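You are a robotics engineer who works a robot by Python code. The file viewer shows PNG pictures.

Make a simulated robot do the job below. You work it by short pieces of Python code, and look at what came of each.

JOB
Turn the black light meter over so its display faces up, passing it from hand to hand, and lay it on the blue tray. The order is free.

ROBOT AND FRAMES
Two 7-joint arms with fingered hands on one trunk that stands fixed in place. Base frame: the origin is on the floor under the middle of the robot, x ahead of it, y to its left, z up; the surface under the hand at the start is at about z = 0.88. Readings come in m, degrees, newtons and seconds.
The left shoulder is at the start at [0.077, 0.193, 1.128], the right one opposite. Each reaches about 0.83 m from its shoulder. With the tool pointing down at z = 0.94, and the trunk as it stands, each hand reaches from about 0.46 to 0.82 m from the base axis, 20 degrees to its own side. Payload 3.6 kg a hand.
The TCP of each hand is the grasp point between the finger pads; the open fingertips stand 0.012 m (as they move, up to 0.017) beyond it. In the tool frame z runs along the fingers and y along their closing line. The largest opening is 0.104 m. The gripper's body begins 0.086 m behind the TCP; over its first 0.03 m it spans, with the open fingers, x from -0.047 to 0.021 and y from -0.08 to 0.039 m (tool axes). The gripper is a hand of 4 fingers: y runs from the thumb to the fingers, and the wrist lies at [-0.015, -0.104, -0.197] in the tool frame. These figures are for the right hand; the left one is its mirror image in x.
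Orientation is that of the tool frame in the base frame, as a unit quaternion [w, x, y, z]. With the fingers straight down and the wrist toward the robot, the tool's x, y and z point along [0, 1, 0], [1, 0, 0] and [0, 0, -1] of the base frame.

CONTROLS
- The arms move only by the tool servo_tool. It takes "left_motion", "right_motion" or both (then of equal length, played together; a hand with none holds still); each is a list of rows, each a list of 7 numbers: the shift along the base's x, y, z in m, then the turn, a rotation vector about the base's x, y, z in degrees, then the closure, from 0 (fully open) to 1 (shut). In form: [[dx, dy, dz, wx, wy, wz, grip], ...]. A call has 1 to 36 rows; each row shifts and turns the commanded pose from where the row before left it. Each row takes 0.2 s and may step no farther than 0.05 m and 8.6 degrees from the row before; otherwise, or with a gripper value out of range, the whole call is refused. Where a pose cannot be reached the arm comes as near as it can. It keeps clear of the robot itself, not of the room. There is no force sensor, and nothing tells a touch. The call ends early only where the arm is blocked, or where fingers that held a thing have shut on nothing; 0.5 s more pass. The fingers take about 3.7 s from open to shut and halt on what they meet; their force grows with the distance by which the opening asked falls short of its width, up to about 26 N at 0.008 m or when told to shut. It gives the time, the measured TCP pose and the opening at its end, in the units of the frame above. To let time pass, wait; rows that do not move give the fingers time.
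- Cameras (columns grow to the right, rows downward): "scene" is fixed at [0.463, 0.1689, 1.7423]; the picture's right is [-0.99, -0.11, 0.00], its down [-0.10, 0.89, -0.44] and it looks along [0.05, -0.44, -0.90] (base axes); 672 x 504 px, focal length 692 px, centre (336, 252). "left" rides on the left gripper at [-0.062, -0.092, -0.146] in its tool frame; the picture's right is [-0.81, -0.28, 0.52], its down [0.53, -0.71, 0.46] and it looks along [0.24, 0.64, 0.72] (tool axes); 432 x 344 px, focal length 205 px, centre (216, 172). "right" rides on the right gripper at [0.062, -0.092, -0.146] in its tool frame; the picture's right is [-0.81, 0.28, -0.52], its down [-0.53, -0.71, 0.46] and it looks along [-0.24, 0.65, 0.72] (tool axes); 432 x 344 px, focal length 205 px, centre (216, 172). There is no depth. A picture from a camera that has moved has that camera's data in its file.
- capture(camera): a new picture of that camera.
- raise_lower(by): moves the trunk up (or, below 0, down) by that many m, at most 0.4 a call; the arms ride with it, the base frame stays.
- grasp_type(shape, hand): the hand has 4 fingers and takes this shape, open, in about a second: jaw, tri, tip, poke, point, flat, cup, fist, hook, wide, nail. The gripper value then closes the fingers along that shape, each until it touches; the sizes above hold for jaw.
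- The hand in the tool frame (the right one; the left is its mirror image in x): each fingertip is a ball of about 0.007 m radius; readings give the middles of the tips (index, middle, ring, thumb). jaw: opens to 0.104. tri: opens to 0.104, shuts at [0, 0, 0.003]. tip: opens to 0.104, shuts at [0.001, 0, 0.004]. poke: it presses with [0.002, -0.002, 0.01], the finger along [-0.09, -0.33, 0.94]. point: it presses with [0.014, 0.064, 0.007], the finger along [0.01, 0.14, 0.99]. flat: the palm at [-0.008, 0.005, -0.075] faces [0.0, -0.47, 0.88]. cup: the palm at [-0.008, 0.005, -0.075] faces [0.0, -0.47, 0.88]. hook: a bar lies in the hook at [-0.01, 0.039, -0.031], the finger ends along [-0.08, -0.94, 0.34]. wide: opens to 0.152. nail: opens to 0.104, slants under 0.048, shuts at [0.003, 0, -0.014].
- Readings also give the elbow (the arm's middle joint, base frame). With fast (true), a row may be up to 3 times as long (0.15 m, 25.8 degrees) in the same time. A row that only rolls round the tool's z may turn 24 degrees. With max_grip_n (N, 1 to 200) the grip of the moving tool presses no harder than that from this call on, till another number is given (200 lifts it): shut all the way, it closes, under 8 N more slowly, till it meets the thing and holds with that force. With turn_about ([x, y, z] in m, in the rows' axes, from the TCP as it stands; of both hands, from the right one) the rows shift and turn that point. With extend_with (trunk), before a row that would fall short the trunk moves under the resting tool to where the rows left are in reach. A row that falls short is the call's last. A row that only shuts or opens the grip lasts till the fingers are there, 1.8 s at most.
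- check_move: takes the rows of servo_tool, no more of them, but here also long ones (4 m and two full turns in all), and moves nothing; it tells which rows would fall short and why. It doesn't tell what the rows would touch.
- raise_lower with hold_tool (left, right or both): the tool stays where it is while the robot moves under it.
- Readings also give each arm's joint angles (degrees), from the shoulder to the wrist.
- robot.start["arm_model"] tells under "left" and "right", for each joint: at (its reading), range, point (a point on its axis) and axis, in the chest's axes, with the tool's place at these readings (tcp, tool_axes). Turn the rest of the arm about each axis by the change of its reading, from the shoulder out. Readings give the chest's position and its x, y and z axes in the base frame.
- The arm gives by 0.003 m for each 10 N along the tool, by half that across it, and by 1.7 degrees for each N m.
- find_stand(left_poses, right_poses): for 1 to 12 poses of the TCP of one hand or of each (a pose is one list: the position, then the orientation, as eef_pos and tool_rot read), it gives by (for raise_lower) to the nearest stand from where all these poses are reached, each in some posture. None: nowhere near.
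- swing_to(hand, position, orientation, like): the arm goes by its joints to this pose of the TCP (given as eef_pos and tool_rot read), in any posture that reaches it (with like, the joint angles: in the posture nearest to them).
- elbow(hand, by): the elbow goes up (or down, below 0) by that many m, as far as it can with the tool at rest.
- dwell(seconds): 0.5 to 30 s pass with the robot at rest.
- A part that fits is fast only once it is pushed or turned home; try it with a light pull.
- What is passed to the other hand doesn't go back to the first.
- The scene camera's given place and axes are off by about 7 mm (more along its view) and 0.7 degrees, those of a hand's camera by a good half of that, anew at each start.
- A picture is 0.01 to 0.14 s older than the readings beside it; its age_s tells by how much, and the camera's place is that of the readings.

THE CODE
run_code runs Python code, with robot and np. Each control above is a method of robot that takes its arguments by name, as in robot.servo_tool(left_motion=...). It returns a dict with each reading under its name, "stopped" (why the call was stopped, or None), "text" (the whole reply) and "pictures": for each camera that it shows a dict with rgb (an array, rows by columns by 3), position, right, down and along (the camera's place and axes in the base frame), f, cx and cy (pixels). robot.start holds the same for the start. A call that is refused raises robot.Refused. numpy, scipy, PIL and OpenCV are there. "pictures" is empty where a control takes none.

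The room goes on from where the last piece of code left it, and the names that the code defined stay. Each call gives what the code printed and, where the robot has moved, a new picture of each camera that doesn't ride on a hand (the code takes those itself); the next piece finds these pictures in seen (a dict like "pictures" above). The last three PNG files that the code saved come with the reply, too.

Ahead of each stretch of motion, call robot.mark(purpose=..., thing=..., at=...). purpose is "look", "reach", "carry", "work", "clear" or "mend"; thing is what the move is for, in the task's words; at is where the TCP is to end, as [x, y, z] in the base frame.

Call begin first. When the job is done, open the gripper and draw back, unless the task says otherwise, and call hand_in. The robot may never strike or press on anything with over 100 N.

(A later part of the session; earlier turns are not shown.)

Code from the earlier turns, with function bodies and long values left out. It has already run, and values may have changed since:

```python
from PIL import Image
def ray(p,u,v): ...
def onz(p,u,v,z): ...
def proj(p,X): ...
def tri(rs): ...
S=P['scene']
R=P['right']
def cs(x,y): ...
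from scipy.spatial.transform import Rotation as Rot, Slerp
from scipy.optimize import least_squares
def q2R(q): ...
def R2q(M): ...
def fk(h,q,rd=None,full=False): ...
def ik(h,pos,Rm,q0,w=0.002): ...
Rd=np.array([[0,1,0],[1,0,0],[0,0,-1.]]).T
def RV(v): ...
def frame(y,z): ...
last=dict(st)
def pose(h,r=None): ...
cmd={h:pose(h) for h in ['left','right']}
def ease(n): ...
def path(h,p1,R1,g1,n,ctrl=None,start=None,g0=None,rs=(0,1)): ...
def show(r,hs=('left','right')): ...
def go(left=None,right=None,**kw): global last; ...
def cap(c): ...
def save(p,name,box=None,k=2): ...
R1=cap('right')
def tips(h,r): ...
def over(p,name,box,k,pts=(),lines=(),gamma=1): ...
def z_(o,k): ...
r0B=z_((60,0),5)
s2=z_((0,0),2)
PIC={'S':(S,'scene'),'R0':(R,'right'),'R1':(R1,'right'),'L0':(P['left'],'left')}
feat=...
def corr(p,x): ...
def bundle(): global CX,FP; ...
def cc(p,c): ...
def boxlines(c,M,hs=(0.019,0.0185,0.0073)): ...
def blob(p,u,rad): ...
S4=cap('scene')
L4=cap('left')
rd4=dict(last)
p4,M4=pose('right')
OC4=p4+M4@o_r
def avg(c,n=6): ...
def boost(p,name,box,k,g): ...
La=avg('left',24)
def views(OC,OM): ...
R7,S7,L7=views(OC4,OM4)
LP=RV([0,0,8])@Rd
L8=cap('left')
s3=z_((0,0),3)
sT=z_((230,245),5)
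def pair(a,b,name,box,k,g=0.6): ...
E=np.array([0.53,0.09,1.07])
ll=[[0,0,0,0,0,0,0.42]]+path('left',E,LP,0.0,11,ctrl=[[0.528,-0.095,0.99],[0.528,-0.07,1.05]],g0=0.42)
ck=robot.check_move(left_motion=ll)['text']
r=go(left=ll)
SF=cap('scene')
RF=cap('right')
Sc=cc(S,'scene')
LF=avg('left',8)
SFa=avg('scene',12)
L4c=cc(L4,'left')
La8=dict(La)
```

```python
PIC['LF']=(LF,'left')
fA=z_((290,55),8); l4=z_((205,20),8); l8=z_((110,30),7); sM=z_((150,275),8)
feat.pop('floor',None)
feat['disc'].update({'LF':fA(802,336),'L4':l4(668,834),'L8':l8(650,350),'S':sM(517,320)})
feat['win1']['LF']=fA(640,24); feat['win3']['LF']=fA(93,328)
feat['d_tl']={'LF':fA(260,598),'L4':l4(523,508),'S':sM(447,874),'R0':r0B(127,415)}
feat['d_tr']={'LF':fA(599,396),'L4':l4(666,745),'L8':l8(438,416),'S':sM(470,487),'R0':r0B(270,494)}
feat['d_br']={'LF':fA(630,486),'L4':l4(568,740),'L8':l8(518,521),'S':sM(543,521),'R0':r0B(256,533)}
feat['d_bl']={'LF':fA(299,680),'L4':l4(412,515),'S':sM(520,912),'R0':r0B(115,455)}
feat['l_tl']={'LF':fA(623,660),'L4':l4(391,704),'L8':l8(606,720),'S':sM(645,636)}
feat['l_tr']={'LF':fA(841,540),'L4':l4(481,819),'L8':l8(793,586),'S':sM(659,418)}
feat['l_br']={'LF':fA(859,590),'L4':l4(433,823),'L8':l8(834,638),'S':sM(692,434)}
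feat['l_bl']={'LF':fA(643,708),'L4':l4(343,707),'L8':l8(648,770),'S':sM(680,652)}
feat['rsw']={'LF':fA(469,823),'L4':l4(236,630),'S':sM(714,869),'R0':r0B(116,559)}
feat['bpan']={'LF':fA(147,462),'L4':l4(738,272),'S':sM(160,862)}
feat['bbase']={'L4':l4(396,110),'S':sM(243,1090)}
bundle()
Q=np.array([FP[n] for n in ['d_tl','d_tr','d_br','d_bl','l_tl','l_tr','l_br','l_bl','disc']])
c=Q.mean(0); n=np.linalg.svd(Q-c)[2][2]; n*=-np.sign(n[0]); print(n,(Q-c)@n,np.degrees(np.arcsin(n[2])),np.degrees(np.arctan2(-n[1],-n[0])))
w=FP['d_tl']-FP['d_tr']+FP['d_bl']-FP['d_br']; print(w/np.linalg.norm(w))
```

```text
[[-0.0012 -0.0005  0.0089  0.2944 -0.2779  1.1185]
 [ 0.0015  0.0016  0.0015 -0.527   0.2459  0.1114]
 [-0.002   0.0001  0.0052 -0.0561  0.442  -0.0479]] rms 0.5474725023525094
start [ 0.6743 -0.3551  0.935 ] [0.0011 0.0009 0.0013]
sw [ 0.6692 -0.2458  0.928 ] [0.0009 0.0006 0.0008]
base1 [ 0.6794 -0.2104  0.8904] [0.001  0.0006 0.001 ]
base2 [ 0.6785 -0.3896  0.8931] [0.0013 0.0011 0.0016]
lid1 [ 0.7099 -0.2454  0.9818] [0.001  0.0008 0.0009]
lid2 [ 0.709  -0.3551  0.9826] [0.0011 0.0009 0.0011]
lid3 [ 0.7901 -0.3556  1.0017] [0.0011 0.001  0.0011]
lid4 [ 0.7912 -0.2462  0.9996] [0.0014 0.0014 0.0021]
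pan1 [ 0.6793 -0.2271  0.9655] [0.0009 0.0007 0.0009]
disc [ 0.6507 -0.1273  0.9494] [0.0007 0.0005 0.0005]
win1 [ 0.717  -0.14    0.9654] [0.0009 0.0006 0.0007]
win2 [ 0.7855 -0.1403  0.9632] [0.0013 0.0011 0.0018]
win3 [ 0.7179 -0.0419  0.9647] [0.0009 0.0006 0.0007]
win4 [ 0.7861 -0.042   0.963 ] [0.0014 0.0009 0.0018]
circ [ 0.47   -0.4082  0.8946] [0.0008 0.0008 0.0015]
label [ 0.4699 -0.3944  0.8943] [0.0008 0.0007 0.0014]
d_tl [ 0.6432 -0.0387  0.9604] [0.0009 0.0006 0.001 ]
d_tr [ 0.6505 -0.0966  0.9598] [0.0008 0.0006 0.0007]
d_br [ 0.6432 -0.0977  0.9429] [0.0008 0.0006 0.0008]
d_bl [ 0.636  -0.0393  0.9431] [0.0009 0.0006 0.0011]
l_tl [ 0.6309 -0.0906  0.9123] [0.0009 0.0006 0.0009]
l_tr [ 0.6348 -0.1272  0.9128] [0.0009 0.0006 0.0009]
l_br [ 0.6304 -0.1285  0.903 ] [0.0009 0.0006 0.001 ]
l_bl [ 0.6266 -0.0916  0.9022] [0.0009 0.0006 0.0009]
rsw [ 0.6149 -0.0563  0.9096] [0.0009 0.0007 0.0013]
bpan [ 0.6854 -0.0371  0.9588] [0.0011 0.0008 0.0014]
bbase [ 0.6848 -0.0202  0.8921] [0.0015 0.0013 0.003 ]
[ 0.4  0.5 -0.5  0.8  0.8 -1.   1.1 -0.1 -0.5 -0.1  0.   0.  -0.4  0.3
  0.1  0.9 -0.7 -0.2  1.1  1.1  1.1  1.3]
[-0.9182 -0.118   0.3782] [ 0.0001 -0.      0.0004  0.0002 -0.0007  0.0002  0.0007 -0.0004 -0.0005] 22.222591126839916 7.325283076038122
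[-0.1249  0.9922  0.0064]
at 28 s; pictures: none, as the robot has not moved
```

```python
mn=n.copy(); mu=np.cross(mn,[0,0,1.]); mu/=np.linalg.norm(mu); mv=np.cross(mu,mn); print(mu,mv,mn)
MM=np.c_[mu,mv,mn]; F0=c.copy()
sil={'S':[sM(*u) for u in [(322,185),(350,155),(400,141),(440,148),(500,187),(600,252),(690,308),(305,400),(285,650),(260,920),(272,975),(330,1005),(450,1055),(570,1100),(640,1098),(685,1075)]],
 'L4':[l4(*u) for u in [(115,435),(150,368),(300,335),(450,300),(590,275),(625,288),(700,440),(790,620),(858,790),(850,850),(815,882),(600,872),(500,866)]],
 'LF':[fA(*u) for u in [(118,570),(135,540),(300,440),(500,325),(700,190),(830,118),(875,120),(900,155),(940,340),(980,520),(200,730),(290,900)]],
 'L8':[l8(*u) for u in [(100,572),(300,405),(500,240),(665,107),(700,120),(730,165),(850,360),(970,555)]]}
from scipy.spatial import ConvexHull
sph=np.array([[np.cos(a)*np.cos(b),np.sin(a)*np.cos(b),np.sin(b)] for a in np.linspace(0,np.pi/2,7) for b in np.linspace(0,np.pi/2,7)])
def mpts(x):
    u0,v0,W,Hh,T,r,rb=x; out=[]
    for su in(-1,1):
        for sv in(-1,1):
            cen=np.array([u0+su*(W/2-r),v0+sv*(Hh/2-r),-r]); out.append(cen+sph*[su,sv,1]*r)
            hd=sph[:,:2]/np.maximum(np.linalg.norm(sph[:,:2],axis=1,keepdims=True),1e-30)
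            b=np.c_[hd*(r-rb)+sph[:,:2]*rb,-sph[:,2]*rb]*[su,sv,1]+[cen[0],cen[1],-T+rb]; out.append(b)
    return np.vstack(out)
def hull2(p,X):
    U=np.array([proj(p,a) for a in X]); return ConvexHull(U),U
def res(x):
    X=F0+mpts(x)@MM.T; out=[]
    for k,us in sil.items():
        h,U=hull2(cc(*PIC[k]),X)
        out+=[np.max(h.equations[:,:2]@u+h.equations[:,2]) for u in us]
    out.append((X[:,2].min()-0.88)/0.001)
    return np.array(out)
s=least_squares(res,[0.01,0,0.13,0.094,0.026,0.01,0.003],x_scale=0.005,diff_step=None,bounds=([-1,-1,0,0,0,0.002,0.0005],[1,1,1,1,1,0.02,0.012]))
print(s.x,s.fun.round(1)); MX=s.x
MC=F0+MM@[MX[0],MX[1],-MX[4]/2]; print('centre',MC)
for k in ['rsw','disc','d_tl','d_br']: print(k,MM.T@(FP[k]-MC))
X=F0+mpts(MX)@MM.T; print(X.min(0),X.max(0))
def hl(p,X):
    h,U=hull2(p,X); return [(X[a],X[b]) for a,b in h.simplices]
q=cc(SFa,'scene'); over(q,'a.png',(140,265,270,480),5,lines=hl(q,X),gamma=0.6)
q=cc(La8,'left'); over(q,'b.png',(195,0,345,145),7,lines=hl(q,X),gamma=0.6)
q=cc(R1,'right'); over(q,'c.png',(0,0,170,90),7,lines=hl(q,X),gamma=0.6)
```

```text
[-0.1275  0.9918  0.    ] [0.3751 0.0482 0.9257] [-0.9182 -0.118   0.3782]
[ 0.0049 -0.0022  0.1284  0.091   0.028   0.0084  0.0107] [-0.2  0.8  1.   0.1 -0.2 -0.3 -0.1 -1.  -0.6  0.3  0.4  0.4  0.6  0.4
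  0.1 -0.6  0.   0.3 -0.3  0.6  0.6  0.4  0.2  0.8 -0.2  0.8 -0.4 -0.5
 -0.  -0.3 -0.2 -0.7 -1.8 -0.9  1.1  1.3 -1.  -0.8 -0.3 -1.6 -1.3  0.
 -0.1 -0.5  0.5  0.1 -0.4 -0.3 -0.2  0.4]
centre [ 0.6499 -0.0867  0.9244]
rsw [ 0.0346 -0.0254  0.0229]
disc [-0.0404  0.0215  0.0135]
d_tl [0.0484 0.0331 0.0141]
d_br [-0.0101  0.0141  0.0144]
[ 0.6154 -0.1528  0.8804] [ 0.6836 -0.0208  0.9692]
at 28 s; pictures: a.png, b.png, c.png
```

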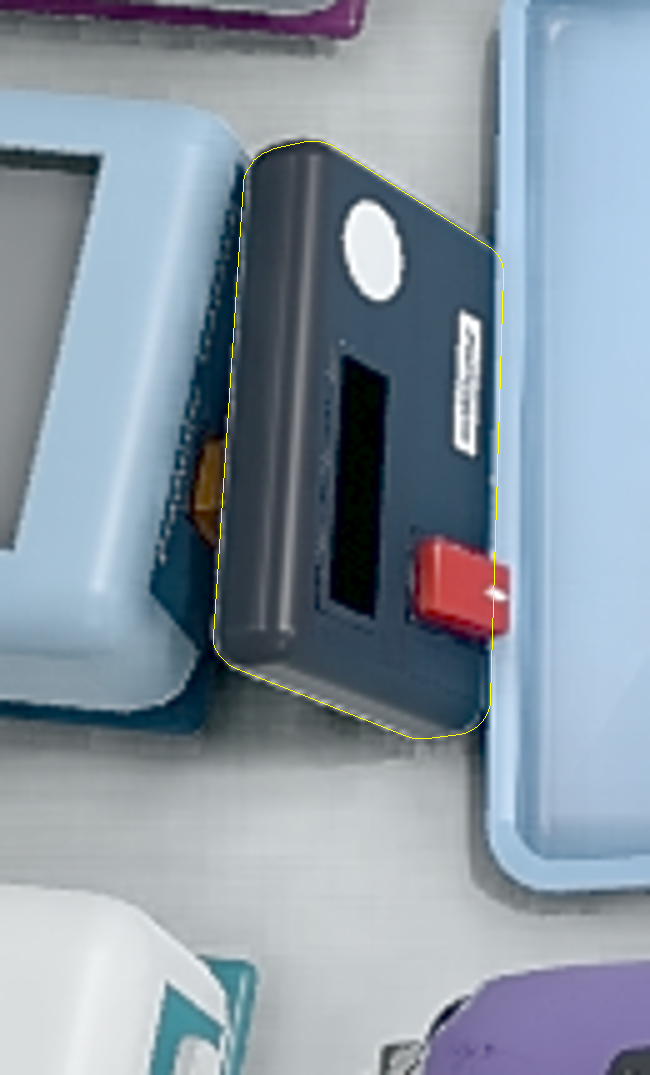

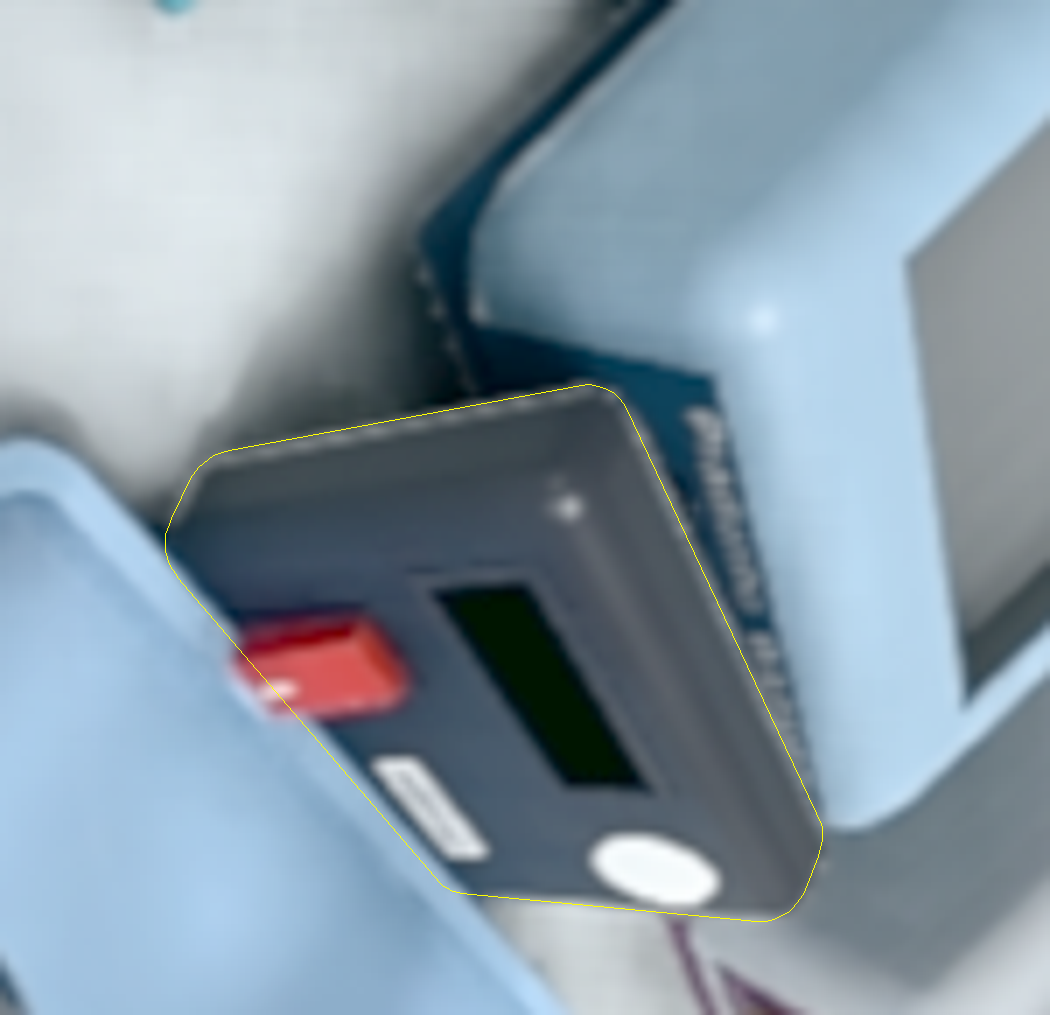

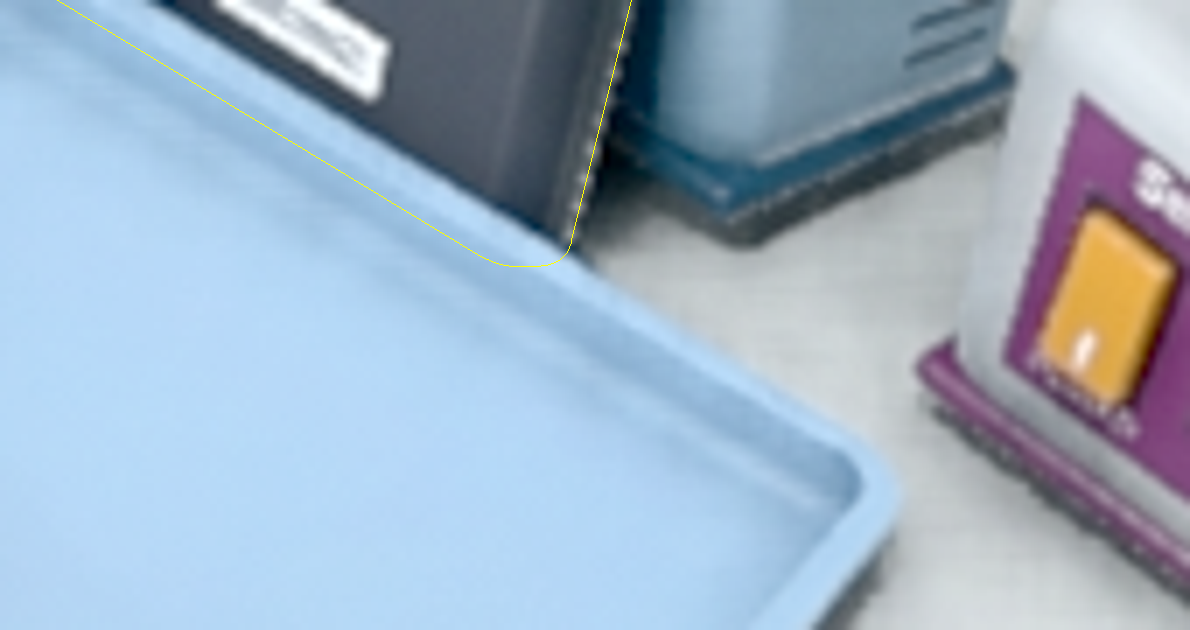

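```python
def RT(psi,phi): return RV([0,0,psi])@Rd@RV([0,phi,0])
Sq=cc(SFa,'scene')
cn=[onz(Sq,*sT(*u),0.899) for u in [(340,515),(499,508),(505,660),(346,666)]]; print(np.array(cn),np.mean(cn,0))
q0=last['left_joint angles']
def pk(n,h,p,M,q0):
    q,e,m=ik(h,np.array(p),M,q0); print(n,q.round(),round(e,3),round(m),fk(h,q,full=True)[2][3].round(2)); return q
pk('pick1','left',[.527,-.095,.896],RT(8,-40),q0)
for psi in [-30,-45,-60,-75]:
    pk(f'set {psi}','left',[.53,-.12,.906],RT(psi,50),q0); pk(f'pick2 {psi}','left',[.53,-.12,.906],RT(psi,-40),q0)
for phi in [40,45,50]: pk(f'final {phi}','left',[.47,-.408,.892],RT(-90,phi),q0)
print(robot.find_stand(left_poses=[[.47,-.408,.892,*map(float,R2q(RT(-90,50)))]])['text'])
for th in [40,50,60,68,80,90]:
    t=np.radians(th); z=-(mn*np.cos(t)+mv*np.sin(t)); M=frame(mu,z); p=MC+mv*0.022+z*0.012
    pk(f'meter {th}','right',p,M,last['right_joint angles'])
    print(robot.find_stand(right_poses=[[*map(float,p),*map(float,R2q(M))]])['text'])
```

```text
[[ 0.55   -0.1115  0.899 ]
 [ 0.5102 -0.117   0.899 ]
 [ 0.5048 -0.0779  0.899 ]
 [ 0.5439 -0.0728  0.899 ]] [ 0.5272 -0.0948  0.899 ]
pick1 [ 82.  23. -63. 114.  24. -72.  97.] 0.0 30 [0.32 0.29 0.95]
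set -30 [ 118.  -13. -102.   83.   34. -102.   49.] 0.0 10 [0.37 0.09 1.1 ]
pick2 -30 [ 92.  22. -65.  92.  74. -52.  42.] 0.0 45 [0.35 0.29 1.  ]
set -45 [113.  -4. -98.  96.  23. -97.  38.] 0.0 18 [0.38 0.14 1.08]
pick2 -45 [ 94.  17. -61.  78.  91. -59.  15.] 0.0 40 [0.36 0.26 1.  ]
set -60 [103.   5. -88. 105.  14. -88.  20.] 0.0 27 [0.38 0.19 1.03]
pick2 -60 [ 98.   9. -61.  60. 103. -71.  -8.] 0.0 32 [0.37 0.22 1.02]
set -75 [ 96.  12. -81. 111.  14. -75.   3.] 0.0 33 [0.36 0.23 1.  ]
pick2 -75 [105.  -3. -63.  33. 110. -85. -30.] 0.0 20 [0.38 0.15 1.06]
final 40 [104. -23. -90.  69.  31. -46.   2.] 0.426 0 [0.34 0.04 1.05]
final 45 [101. -23. -90.  70.  23. -48.   3.] 0.422 0 [0.34 0.04 1.03]
final 50 [ 98. -23. -90.  71.  16. -49.   3.] 0.42 0 [0.33 0.04 1.02]
by: None
meter 40 [102.  30. -57.  71.  91. -67. -75.] 0.0 48 [ 0.35 -0.33  1.05]
by: -0.1
meter 50 [108.  25. -61.  58.  97. -75. -76.] 0.0 40 [ 0.37 -0.3   1.07]
by: -0.1
meter 60 [113.  17. -63.  40. 101. -84. -80.] 0.0 31 [ 0.38 -0.26  1.1 ]
by: None
meter 68 [118.   4. -57.  12.  94. -93. -89.] 0.046 10 [ 0.39 -0.19  1.13]
by: None
meter 80 [119.   4. -62.  11. 100. -97. -83.] 0.304 9 [ 0.39 -0.19  1.13]
by: None
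meter 90 [ 118.    4.  -62.   11.  100. -100.  -78.] 0.517 9 [ 0.39 -0.19  1.13]
by: None
at 28 s; pictures: scene
```

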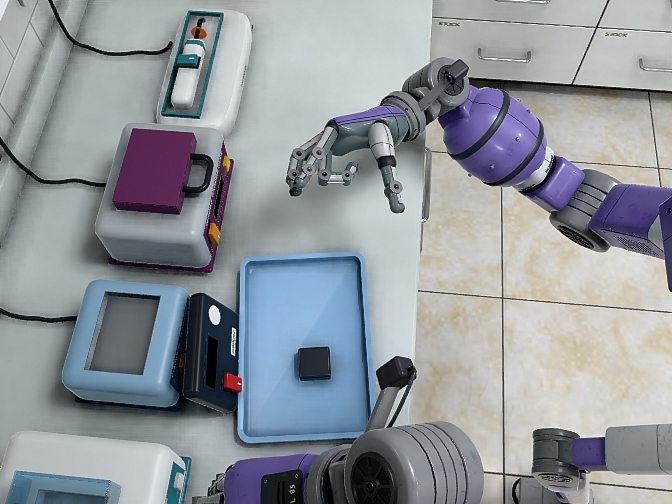

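```python
def longrow(h,p,M,g=0,start=None):
    p0,M0=start or cmd[h]
    return [*map(float,np.array(p)-p0),*map(float,np.degrees(Rot.from_matrix(M@M0.T).as_rotvec())),g]
for y in [-.408,-.39,-.375]:
  for psi,phi in [(0,-45),(0,-55),(-15,-50),(-15,-60)]:
    pk(f'final {y} {psi} {phi}','left',[.47,y,.892],RT(psi,phi),q0)
for th in [50,60,68]:
    t=np.radians(th); z=-(mn*np.cos(t)+mv*np.sin(t)); M=frame(mu,z); p=MC+mv*0.022+z*0.012
    print(th,robot.check_move(right_motion=[longrow('right',p,M)])['text'])
RW=np.array([0.45,-0.60,1.15])
for y in [-.408,-.38]:
  for psi,phi in [(0,-50),(-15,-55)]:
    print(y,psi,phi,robot.check_move(right_motion=[longrow('right',RW,Rd),[0]*7],left_motion=[[0]*7,longrow('left',[.47,y,.892],RT(psi,phi))])['text'])
```

```text
final -0.408 0 -45 [100. -23. -90.  66.  22. -53. 121.] 0.11 0 [0.34 0.04 1.03]
final -0.408 0 -55 [ 88. -22. -81.  66.   8. -49. 120.] 0.0 1 [0.31 0.05 0.98]
final -0.408 -15 -50 [ 97. -21. -84.  60.  35. -37.  97.] 0.0 2 [0.33 0.05 1.01]
final -0.408 -15 -60 [ 91. -18. -81.  62.  30. -28. 100.] 0.0 5 [0.33 0.07 0.99]
final -0.39 0 -45 [ 94. -22. -83.  68.  18. -58. 114.] 0.0 1 [0.33 0.05 1.01]
final -0.39 0 -55 [ 87. -19. -80.  72.   8. -51. 118.] 0.0 4 [0.32 0.06 0.97]
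final -0.39 -15 -50 [ 96. -17. -83.  66.  33. -39.  97.] 0.0 6 [0.34 0.07 1.01]
final -0.39 -15 -60 [ 90. -15. -80.  67.  29. -30. 100.] 0.0 8 [0.33 0.09 0.98]
final -0.375 0 -45 [ 94. -19. -83.  73.  17. -60. 114.] 0.0 4 [0.33 0.06 1.  ]
final -0.375 0 -55 [ 85. -16. -79.  76.   8. -52. 117.] 0.0 7 [0.32 0.08 0.96]
final -0.375 -15 -50 [ 95. -14. -82.  71.  32. -41.  97.] 0.0 9 [0.34 0.09 1.  ]
final -0.375 -15 -60 [ 89. -12. -79.  71.  29. -31.  99.] 0.0 11 [0.33 0.1  0.97]
50 every row is in reach
right fingertips at the last pose, as now bent (base frame): [[0.646, -0.03, 0.929], [0.662, -0.027, 0.933], [0.669, -0.091, 0.995], [0.669, -0.145, 0.933]]
60 every row is in reach
right fingertips at the last pose, as now bent (base frame): [[0.643, -0.03, 0.93], [0.66, -0.027, 0.931], [0.677, -0.09, 0.992], [0.667, -0.145, 0.932]]
68 right hand would fall short: row 1 (row 1: the arm is stretched; short by 0.019 m and 8.0 degrees; the last pose is in reach with the trunk moved by -0.05 m; with extend_with the robot looks for a place from which the rows are in reach)
right fingertips at the last pose, as now bent (base frame): [[0.641, -0.03, 0.931], [0.658, -0.027, 0.93], [0.683, -0.09, 0.989], [0.665, -0.145, 0.932]]
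-0.408 0 -50 every row is in reach
left fingertips at the last pose, as now bent (base frame): [[0.528, -0.416, 0.897], [0.529, -0.405, 0.883], [0.463, -0.35, 0.908], [0.411, -0.41, 0.891]]
right fingertips at the last pose, as now bent (base frame): [[0.506, -0.591, 1.148], [0.507, -0.608, 1.147], [0.442, -0.625, 1.206], [0.389, -0.6, 1.149]]
-0.408 -15 -55 every row is in reach
left fingertips at the last pose, as now bent (base frame): [[0.524, -0.43, 0.898], [0.528, -0.421, 0.882], [0.479, -0.349, 0.903], [0.413, -0.394, 0.891]]
right fingertips at the last pose, as now bent (base frame): [[0.506, -0.591, 1.148], [0.507, -0.608, 1.147], [0.442, -0.625, 1.206], [0.389, -0.6, 1.149]]
-0.38 0 -50 every row is in reach
left fingertips at the last pose, as now bent (base frame): [[0.528, -0.388, 0.897], [0.529, -0.377, 0.883], [0.463, -0.322, 0.908], [0.411, -0.382, 0.891]]
right fingertips at the last pose, as now bent (base frame): [[0.506, -0.591, 1.148], [0.507, -0.608, 1.147], [0.442, -0.625, 1.206], [0.389, -0.6, 1.149]]
-0.38 -15 -55 every row is in reach
left fingertips at the last pose, as now bent (base frame): [[0.524, -0.402, 0.898], [0.528, -0.393, 0.882], [0.479, -0.321, 0.903], [0.413, -0.366, 0.891]]
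right fingertips at the last pose, as now bent (base frame): [[0.506, -0.591, 1.148], [0.507, -0.608, 1.147], [0.442, -0.625, 1.206], [0.389, -0.6, 1.149]]
at 28 s; pictures: scene
```

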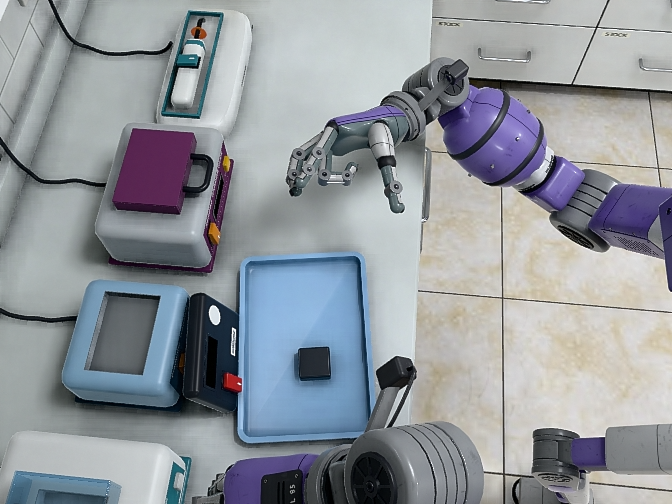

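```python
robot.mark(purpose='mend',thing='small black A2 block',at=[0.527,-0.095,0.897])
r=robot.grasp_type(shape='tip',hand='left')
r=robot.grasp_type(shape='wide',hand='right'); last=r; show(r); rdW=dict(r)
SW=cap('scene'); LW=cap('left'); RWp=cap('right')
q=cc(SW,'scene'); p,M=pose('right')
grid=[(p+M@[0,y,-0.14],p+M@[0,y,0.02]) for y in np.arange(-0.1,0.101,0.02)]+[(p+M@[0,-0.1,z],p+M@[0,0.1,z]) for z in np.arange(-0.14,0.021,0.02)]
over(q,'a.png',(245,60,465,235),6,tips('right',last),grid)
save(LW,'b.png',None,2); save(RWp,'c.png',None,2)
def onplane(pic,uv,p0,nn):
    o,d=ray(pic,*uv); return o+d*((p0-o)@nn)/(d@nn)
u=proj(Sc,OC4).astype(int)
S4c=cc(S4,'scene'); ring=proj(S4c,tips('right',rd4)[2]); org=ring-np.array([514,65])/7
for nm,uv in dict(pip=(367,192),dip=(528,147),pipout=(375,268)).items():
    for xx in [-0.018,-0.035]: print(nm,M4.T@(onplane(S4c,org+np.array(uv)/7,p4+M4[:,0]*xx,M4[:,0])-p4))
R7c=cc(R7,'right'); b=onplane(R7c,(285/2,233/2),np.array([0.92,0,0]),np.array([1.,0,0])); print('cabinet',b,onz(R7c,165/2,285/2,b[2]),onz(R7c,190/2,0,b[2]))
```

```text
t 30.2 stopped None
left [0.53, 0.0901, 1.0695] [0.001, 0.656, 0.755, 0.001] open 0.0904 [[-0.0014, 0.0579, 0.0022], [0.0082, -0.0035, -0.0471], [0.0253, -0.0071, -0.0543], [-0.0004, -0.0581, 0.0021]] [133.8, 36.7, -79.1, 111.3, 69.3, -97.8, 78.4] [0.3377, 0.3555, 1.1917]
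right [0.4988, -0.25, 1.0518] [-0.429, 0.432, 0.56, 0.562] open 0.1511 [[0.0067, 0.0819, -0.0147], [-0.0121, 0.0807, -0.0111], [-0.0299, 0.0764, -0.0128], [0.0005, -0.0821, -0.0142]] [43.0, 30.5, 23.4, 100.8, 113.3, -68.6, 19.6] [0.1591, -0.3613, 0.8776]
pip [-0.018   0.019  -0.0347]
pip [-0.035   0.0162 -0.042 ]
dip [-0.018  -0.006  -0.0476]
dip [-0.035  -0.0095 -0.0552]
pipout [-0.018   0.0163 -0.0222]
pipout [-0.035   0.0134 -0.0292]
cabinet [0.92   0.2247 1.3742] [0.6673 0.1971 1.3742] [ 0.6665 -0.1923  1.3742]
at 31 s; pictures: scene, a.png, b.png, c.png
```

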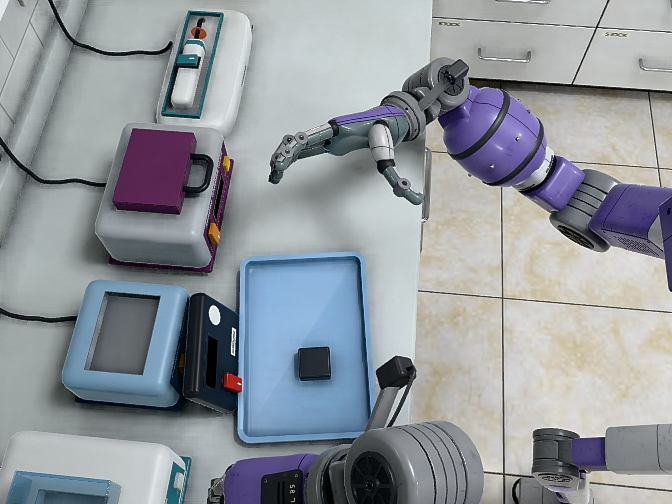

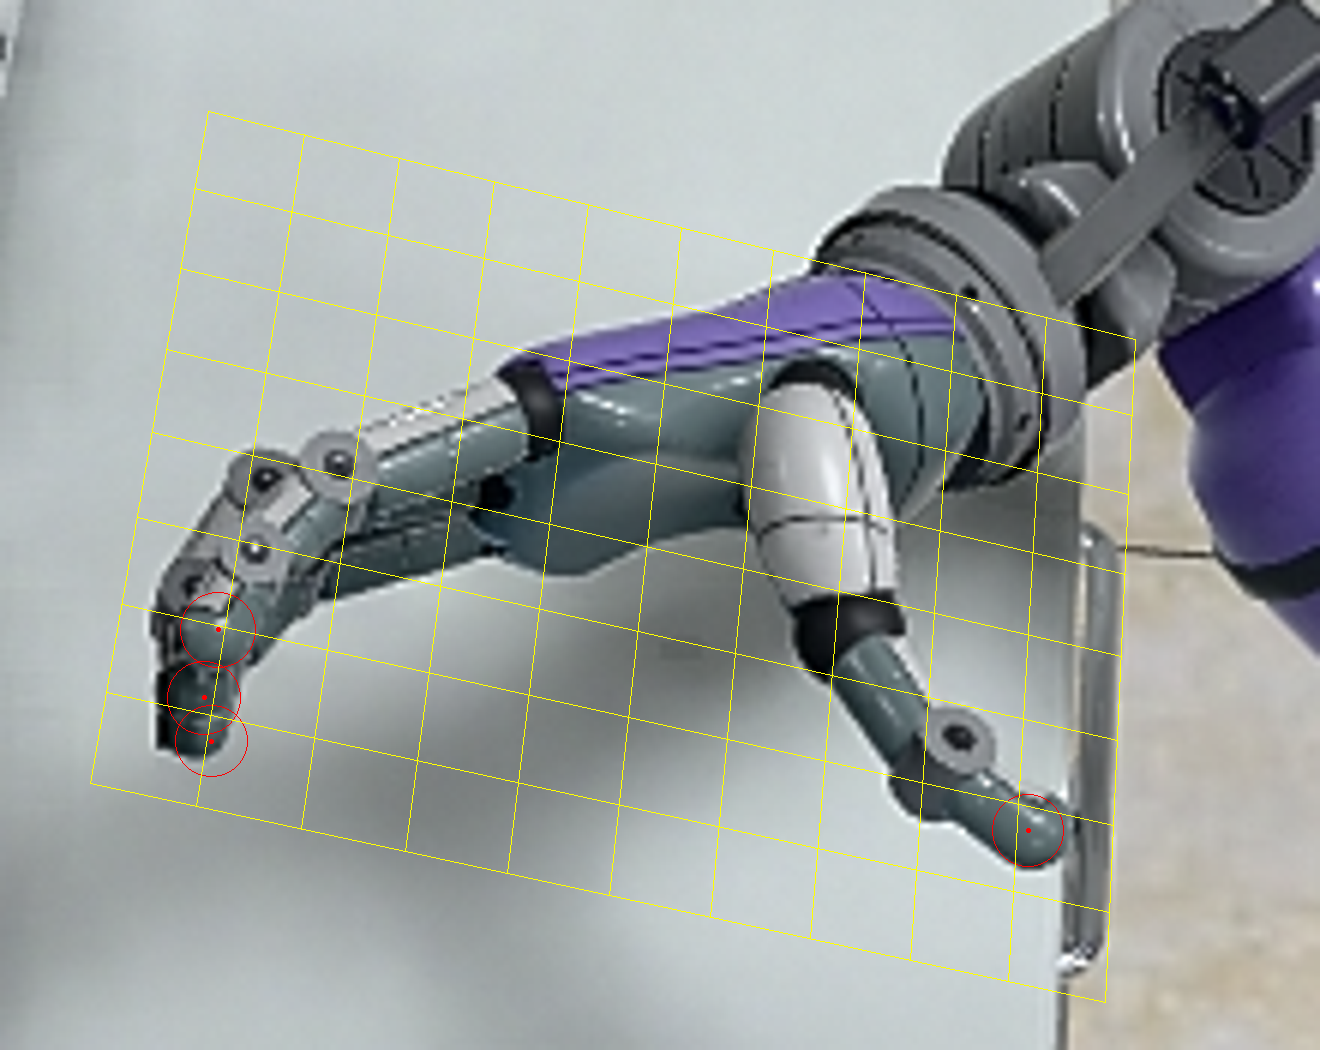

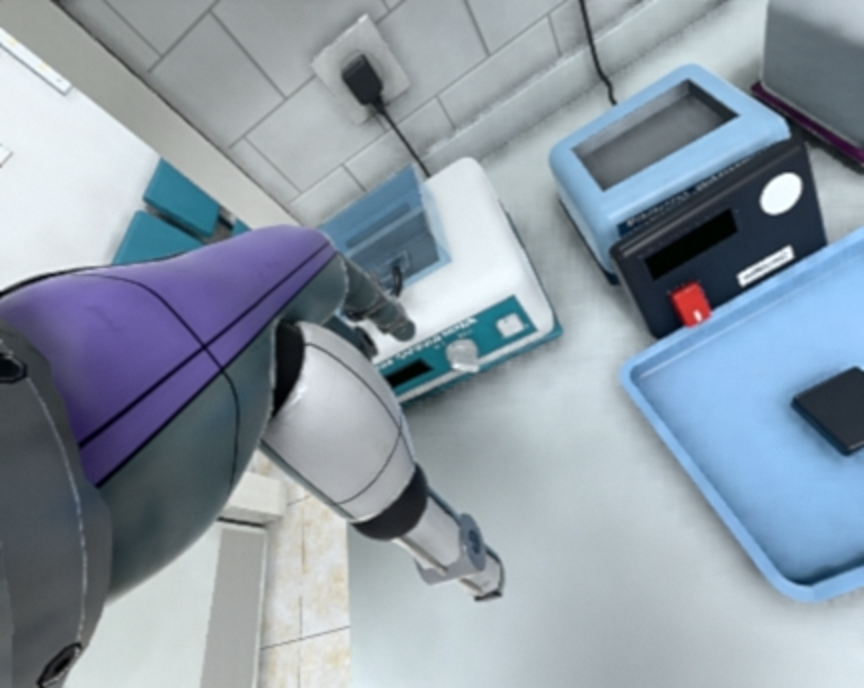

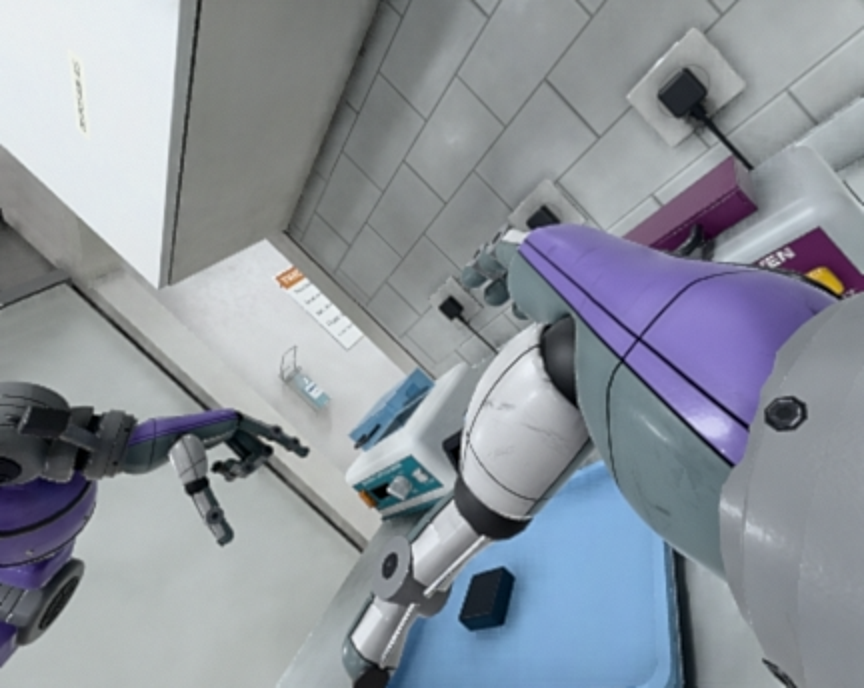

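```python
q=cc(RWp,'right'); p,M=pose('left')
grid=[(p+M@[0.005,y,-0.1],p+M@[0.005,y,0.02]) for y in np.arange(-0.06,0.061,0.02)]+[(p+M@[0.005,-0.06,z],p+M@[0.005,0.06,z]) for z in np.arange(-0.1,0.021,0.02)]
over(q,'a.png',(70,190,170,285),10,tips('left',last),grid)
BC=np.array([0.5272,-0.0948,0.892])
def tcp_for(ball,M,d=0.004): return np.array(ball)-M[:,2]*d
M1=RT(-82,42); P1=tcp_for(BC+[0,0,0.002],M1)
Ms=RT(-35,-48); Ps=tcp_for([0.527,-0.11,0.885+0.019],Ms)
M2=RT(-35,44); P2=tcp_for([0.527,-0.11,0.885+0.022],M2)
Mf=RT(-6,-46); Pf=tcp_for([0.47,-0.398,0.889],Mf)
RWp_=np.array([0.50,-0.50,1.13]); RWM=RT(45,25)
seq=[(P1,M1),(Ps,Ms),(P2,M2),(Pf+[0,0.03,0.05],Mf),(Pf,Mf)]
rows=[];s0=cmd['left']
for a_ in seq: rows.append(longrow('left',*a_,start=s0)); s0=a_
print(robot.check_move(left_motion=rows,right_motion=[longrow('right',RWp_,RWM)]+[[0]*7]*4)['text'])
print([round(np.linalg.norm(r_[3:6])) for r_ in rows])
for a_ in seq: pk('l','left',*a_,q0)
pk('r','right',RWp_,RWM,last['right_joint angles'])
```

```text
right hand would fall short: row 1, 2, 3, 4, 5 (row 1: joint 6 at its end (1 is at the shoulder); short by 0.061 m and 17.0 degrees; no clear posture reaches the last pose from here; it does with the tool turned by [-1.0, -29.0, -9.0] degrees about the base axes; with extend_with the robot looks for a place from which the rows are in reach)
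left fingertips at the last pose, as now bent (base frame): [[0.528, -0.403, 0.891], [0.472, -0.355, 0.918], [0.47, -0.338, 0.912], [0.412, -0.39, 0.891]]
right fingertips at the last pose, as now bent (base frame): [[0.557, -0.443, 1.147], [0.569, -0.452, 1.138], [0.581, -0.464, 1.135], [0.445, -0.563, 1.145]]
[97, 99, 92, 94, 0]
l [ 95.  20. -77. 113.  29. -66.  -4.] 0.0 31 [0.35 0.27 1.  ]
l [ 87.  22. -57.  86.  87. -54.  26.] 0.0 45 [0.33 0.28 0.97]
l [ 121.   -7. -102.   92.   37.  -97.   51.] 0.0 16 [0.38 0.13 1.12]
l [102. -15. -82.  78.  29. -57. 110.] 0.0 8 [0.36 0.08 1.03]
l [ 96. -21. -83.  66.  23. -51. 108.] 0.0 2 [0.33 0.05 1.01]
r [ 147.   50. -107.   11.  134. -115.  -60.] 0.264 0 [ 0.28 -0.42  1.22]
at 33 s; pictures: scene, a.png
```

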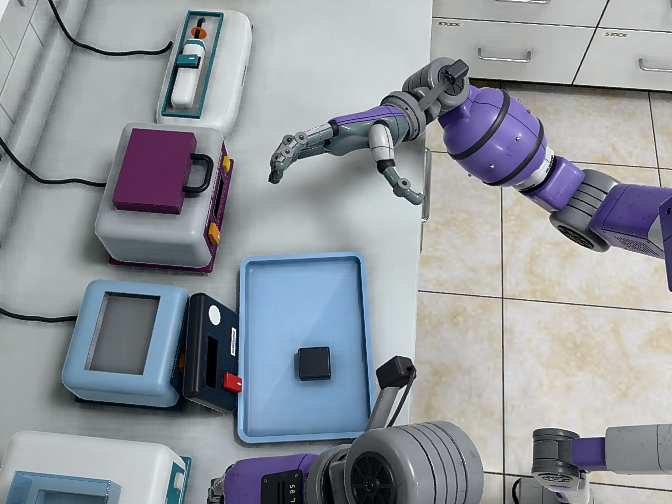

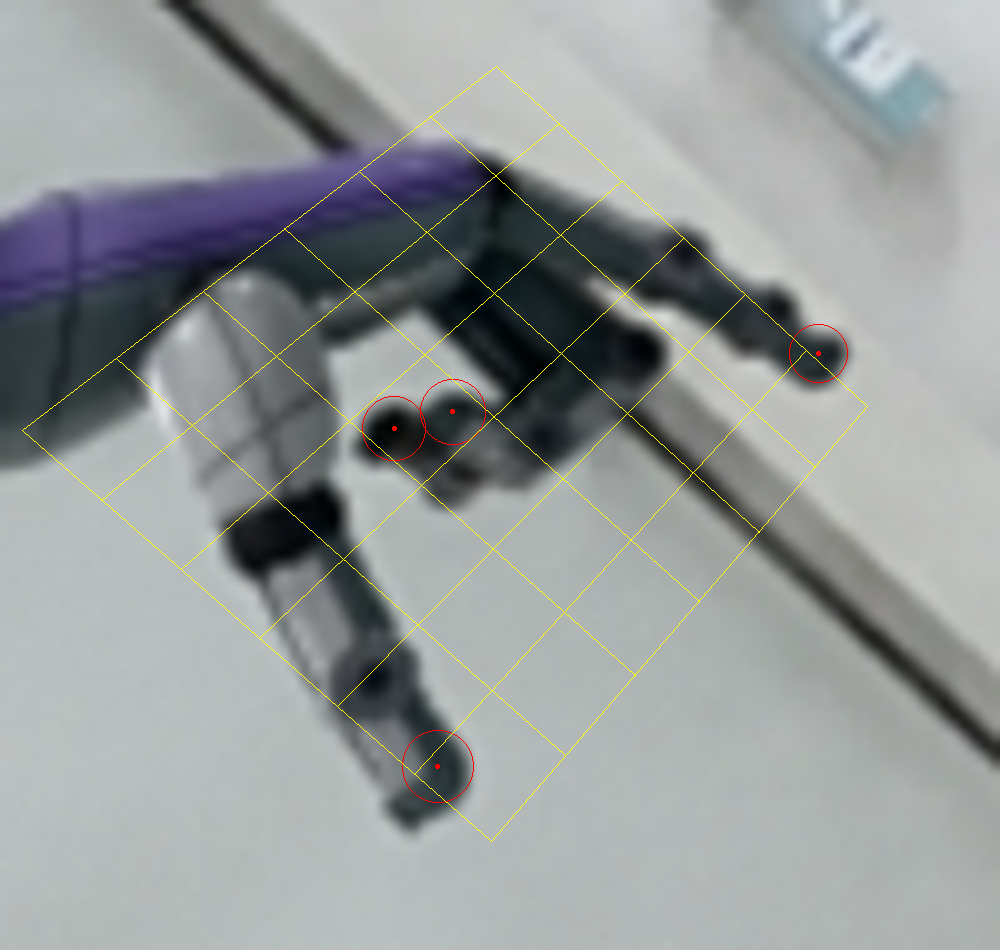

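```python
def run(left=None,right=None,**kw):
    a={}
    if left: a['left_motion']=left
    if right: a['right_motion']=right
    for rows in a.values():
        A=np.array(rows); assert np.linalg.norm(A[:,3:6],axis=1).max()<=8.6 and np.linalg.norm(A[:,:3],axis=1).max()<=0.05,(np.linalg.norm(A[:,3:6],axis=1).max(),np.linalg.norm(A[:,:3],axis=1).max())
    ck=robot.check_move(**a)['text']
    assert ck.startswith('every row'),ck
    return go(left=left,right=right,**kw)
RWp_=np.array([0.46,-0.49,1.07]); RWM=RT(0,45)
robot.mark(purpose='mend',thing='small black A2 block',at=list(map(float,P1)))
ll=path('left',P1,M1,0.42,19,ctrl=[[0.50,-0.03,1.03],P1+[-0.02,0,0.07]],rs=(0,0.85))
rr=path('right',RWp_,RWM,0.0,19)
r=run(left=ll,right=rr,max_grip_n=8)
def look(h,C,M,hs=(0.019,0.0185,0.007),names=('a.png','b.png'),k=7,w=60):
    pl=cap(h); ps=cap('scene'); out=[]
    for p,c,nm in ((pl,h,names[0]),(ps,'scene',names[1])):
        q=cc(p,c); u=proj(q,C).astype(int)
        pts=[t for t in tips('left',last)+tips('right',last) if (t-q['position'])@q['along']>0.02]
        over(q,nm,(u[0]-w,u[1]-w,u[0]+w,u[1]+w),k,pts,boxlines(C,M,hs),gamma=0.7)
    return pl,ps
_=look('left',BC,RV([0,0,8]))
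print(tips('left',last))
```

```text
t 37.1 stopped None
left [0.5255, -0.0953, 0.8951] [-0.026, 0.932, 0.064, 0.357] open 0.0602 [[0.0001, 0.0375, 0.005], [0.0082, -0.0035, -0.0471], [0.0248, -0.0073, -0.056], [-0.0002, -0.038, 0.0031]] [121.8, 19.8, -104.5, 113.0, 31.0, -52.7, 22.1] [0.3805, 0.2749, 1.1229]
right [0.4587, -0.4901, 1.072] [-0.269, 0.652, 0.654, 0.272] open 0.1517 [[0.0067, 0.0819, -0.0147], [-0.0111, 0.0831, -0.013], [-0.0277, 0.0824, -0.0175], [-0.0006, -0.0829, -0.0146]] [60.7, 72.3, 13.5, 67.5, 106.7, -95.3, 3.5] [0.144, -0.4923, 1.0671]
[array([ 0.534 , -0.132 ,  0.8913]), array([ 0.4999, -0.0954,  0.9356]), array([ 0.5057, -0.0908,  0.9534]), array([ 0.5222, -0.0574,  0.8928])]
at 37 s; pictures: scene, a.png, b.png
```

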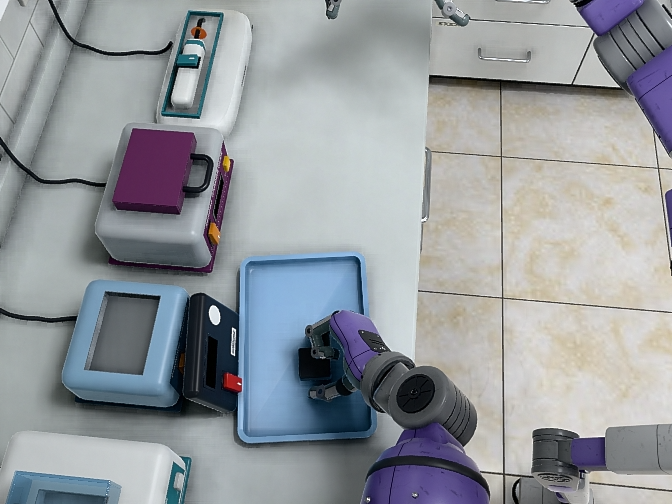

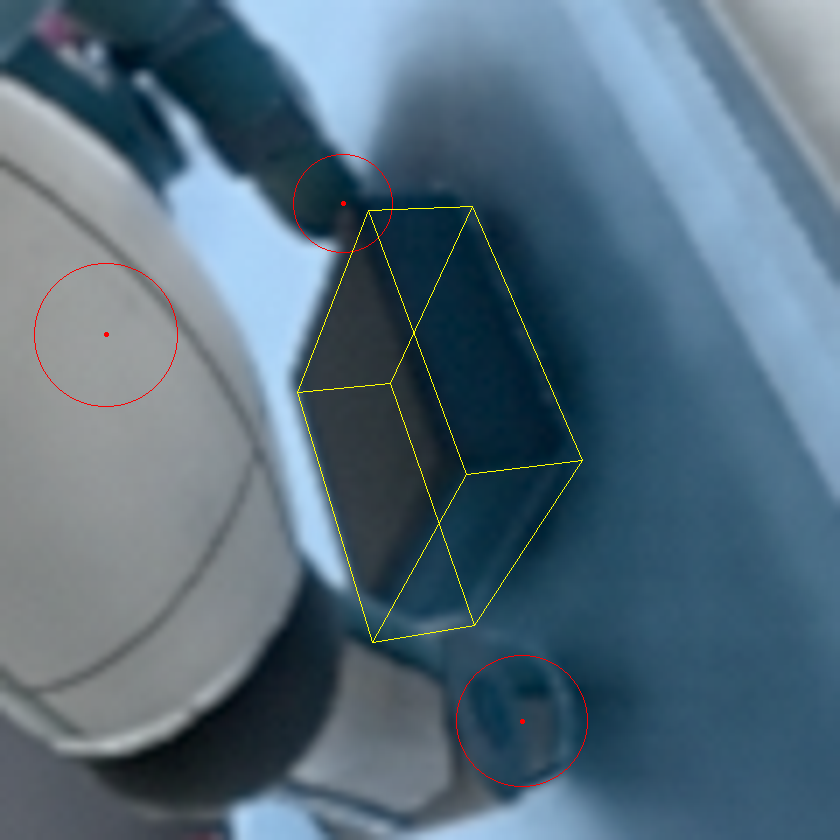

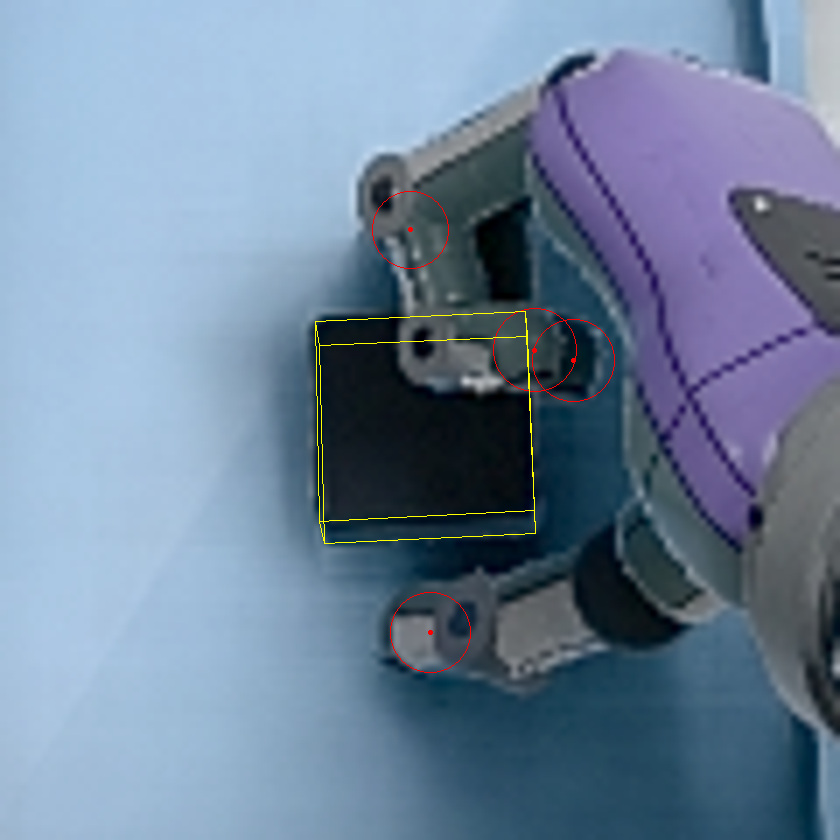

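```python
robot.mark(purpose='mend',thing='small black A2 block',at=list(map(float,Ps)))
r=go(left=[[0,0,0.001,0,0,0,0.48],[0,0,0,0,0,0,1.0]],max_grip_n=10)
assert 0.031<r['left_opening']<0.042
pa,Ma=pose('left'); b_l=Ma.T@(BC-pa); B_l=Ma.T@RV([0,0,8]); print(b_l)
La1=cap('left')
BS=np.array([0.527,-0.11,0.885+0.0187]); Ps=BS-Ms@b_l
ll=path('left',Ps+[0,0,0.006],Ms,1.0,19,ctrl=[P1+[0,0,0.04],Ps+[0,0,0.04]],rs=(0.06,0.96))
r=run(left=ll)
pa,Ma=pose('left'); print(pa+Ma@b_l,Ma@B_l)
La2,_=look('left',pa+Ma@b_l,Ma@B_l)
pair(La1,La2,'c.png',(170,150,280,275),6)
```

```text
t 39.0 stopped None
left [0.5248, -0.0951, 0.8985] [-0.026, 0.932, 0.064, 0.357] open 0.0342 [[-0.0009, 0.0229, 0.0043], [0.0087, -0.0038, -0.0538], [0.0246, -0.0071, -0.061], [-0.0003, -0.0275, 0.0034]] [121.9, 19.8, -104.5, 113.1, 31.2, -52.8, 22.1] [0.3797, 0.2724, 1.1208]
right [0.4586, -0.4899, 1.0719] [-0.268, 0.651, 0.655, 0.273] open 0.1517 [[0.0067, 0.0819, -0.0147], [-0.0111, 0.0831, -0.013], [-0.0277, 0.0824, -0.0175], [-0.0006, -0.0829, -0.0146]] [60.6, 72.3, 13.7, 67.6, 106.7, -95.2, 3.5] [0.144, -0.4923, 1.0671]
[-0.0025  0.0001  0.0065]
t 43.1 stopped None
left [0.5307, -0.1041, 0.9129] [0.189, 0.809, 0.423, -0.361] open 0.0349 [[0.0, 0.0232, 0.0038], [0.0093, -0.0025, -0.058], [0.0252, -0.0055, -0.066], [-0.0003, -0.0275, 0.0034]] [104.3, 27.5, -82.6, 85.8, 106.9, -37.0, 23.2] [0.3512, 0.3135, 1.0458]
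right [0.4586, -0.4899, 1.0719] [-0.268, 0.651, 0.655, 0.273] open 0.1517 [[0.0067, 0.0819, -0.0147], [-0.0111, 0.0831, -0.013], [-0.0277, 0.0824, -0.0175], [-0.0006, -0.0829, -0.0146]] [60.3, 72.2, 13.8, 67.6, 106.7, -95.1, 3.4] [0.144, -0.4923, 1.0671]
[ 0.527  -0.1095  0.9105] [[-0.0012 -0.8229  0.5682]
 [ 0.0001  0.5682  0.8229]
 [-1.      0.001  -0.0006]]
at 43 s; pictures: scene, a.png, b.png, c.png
```

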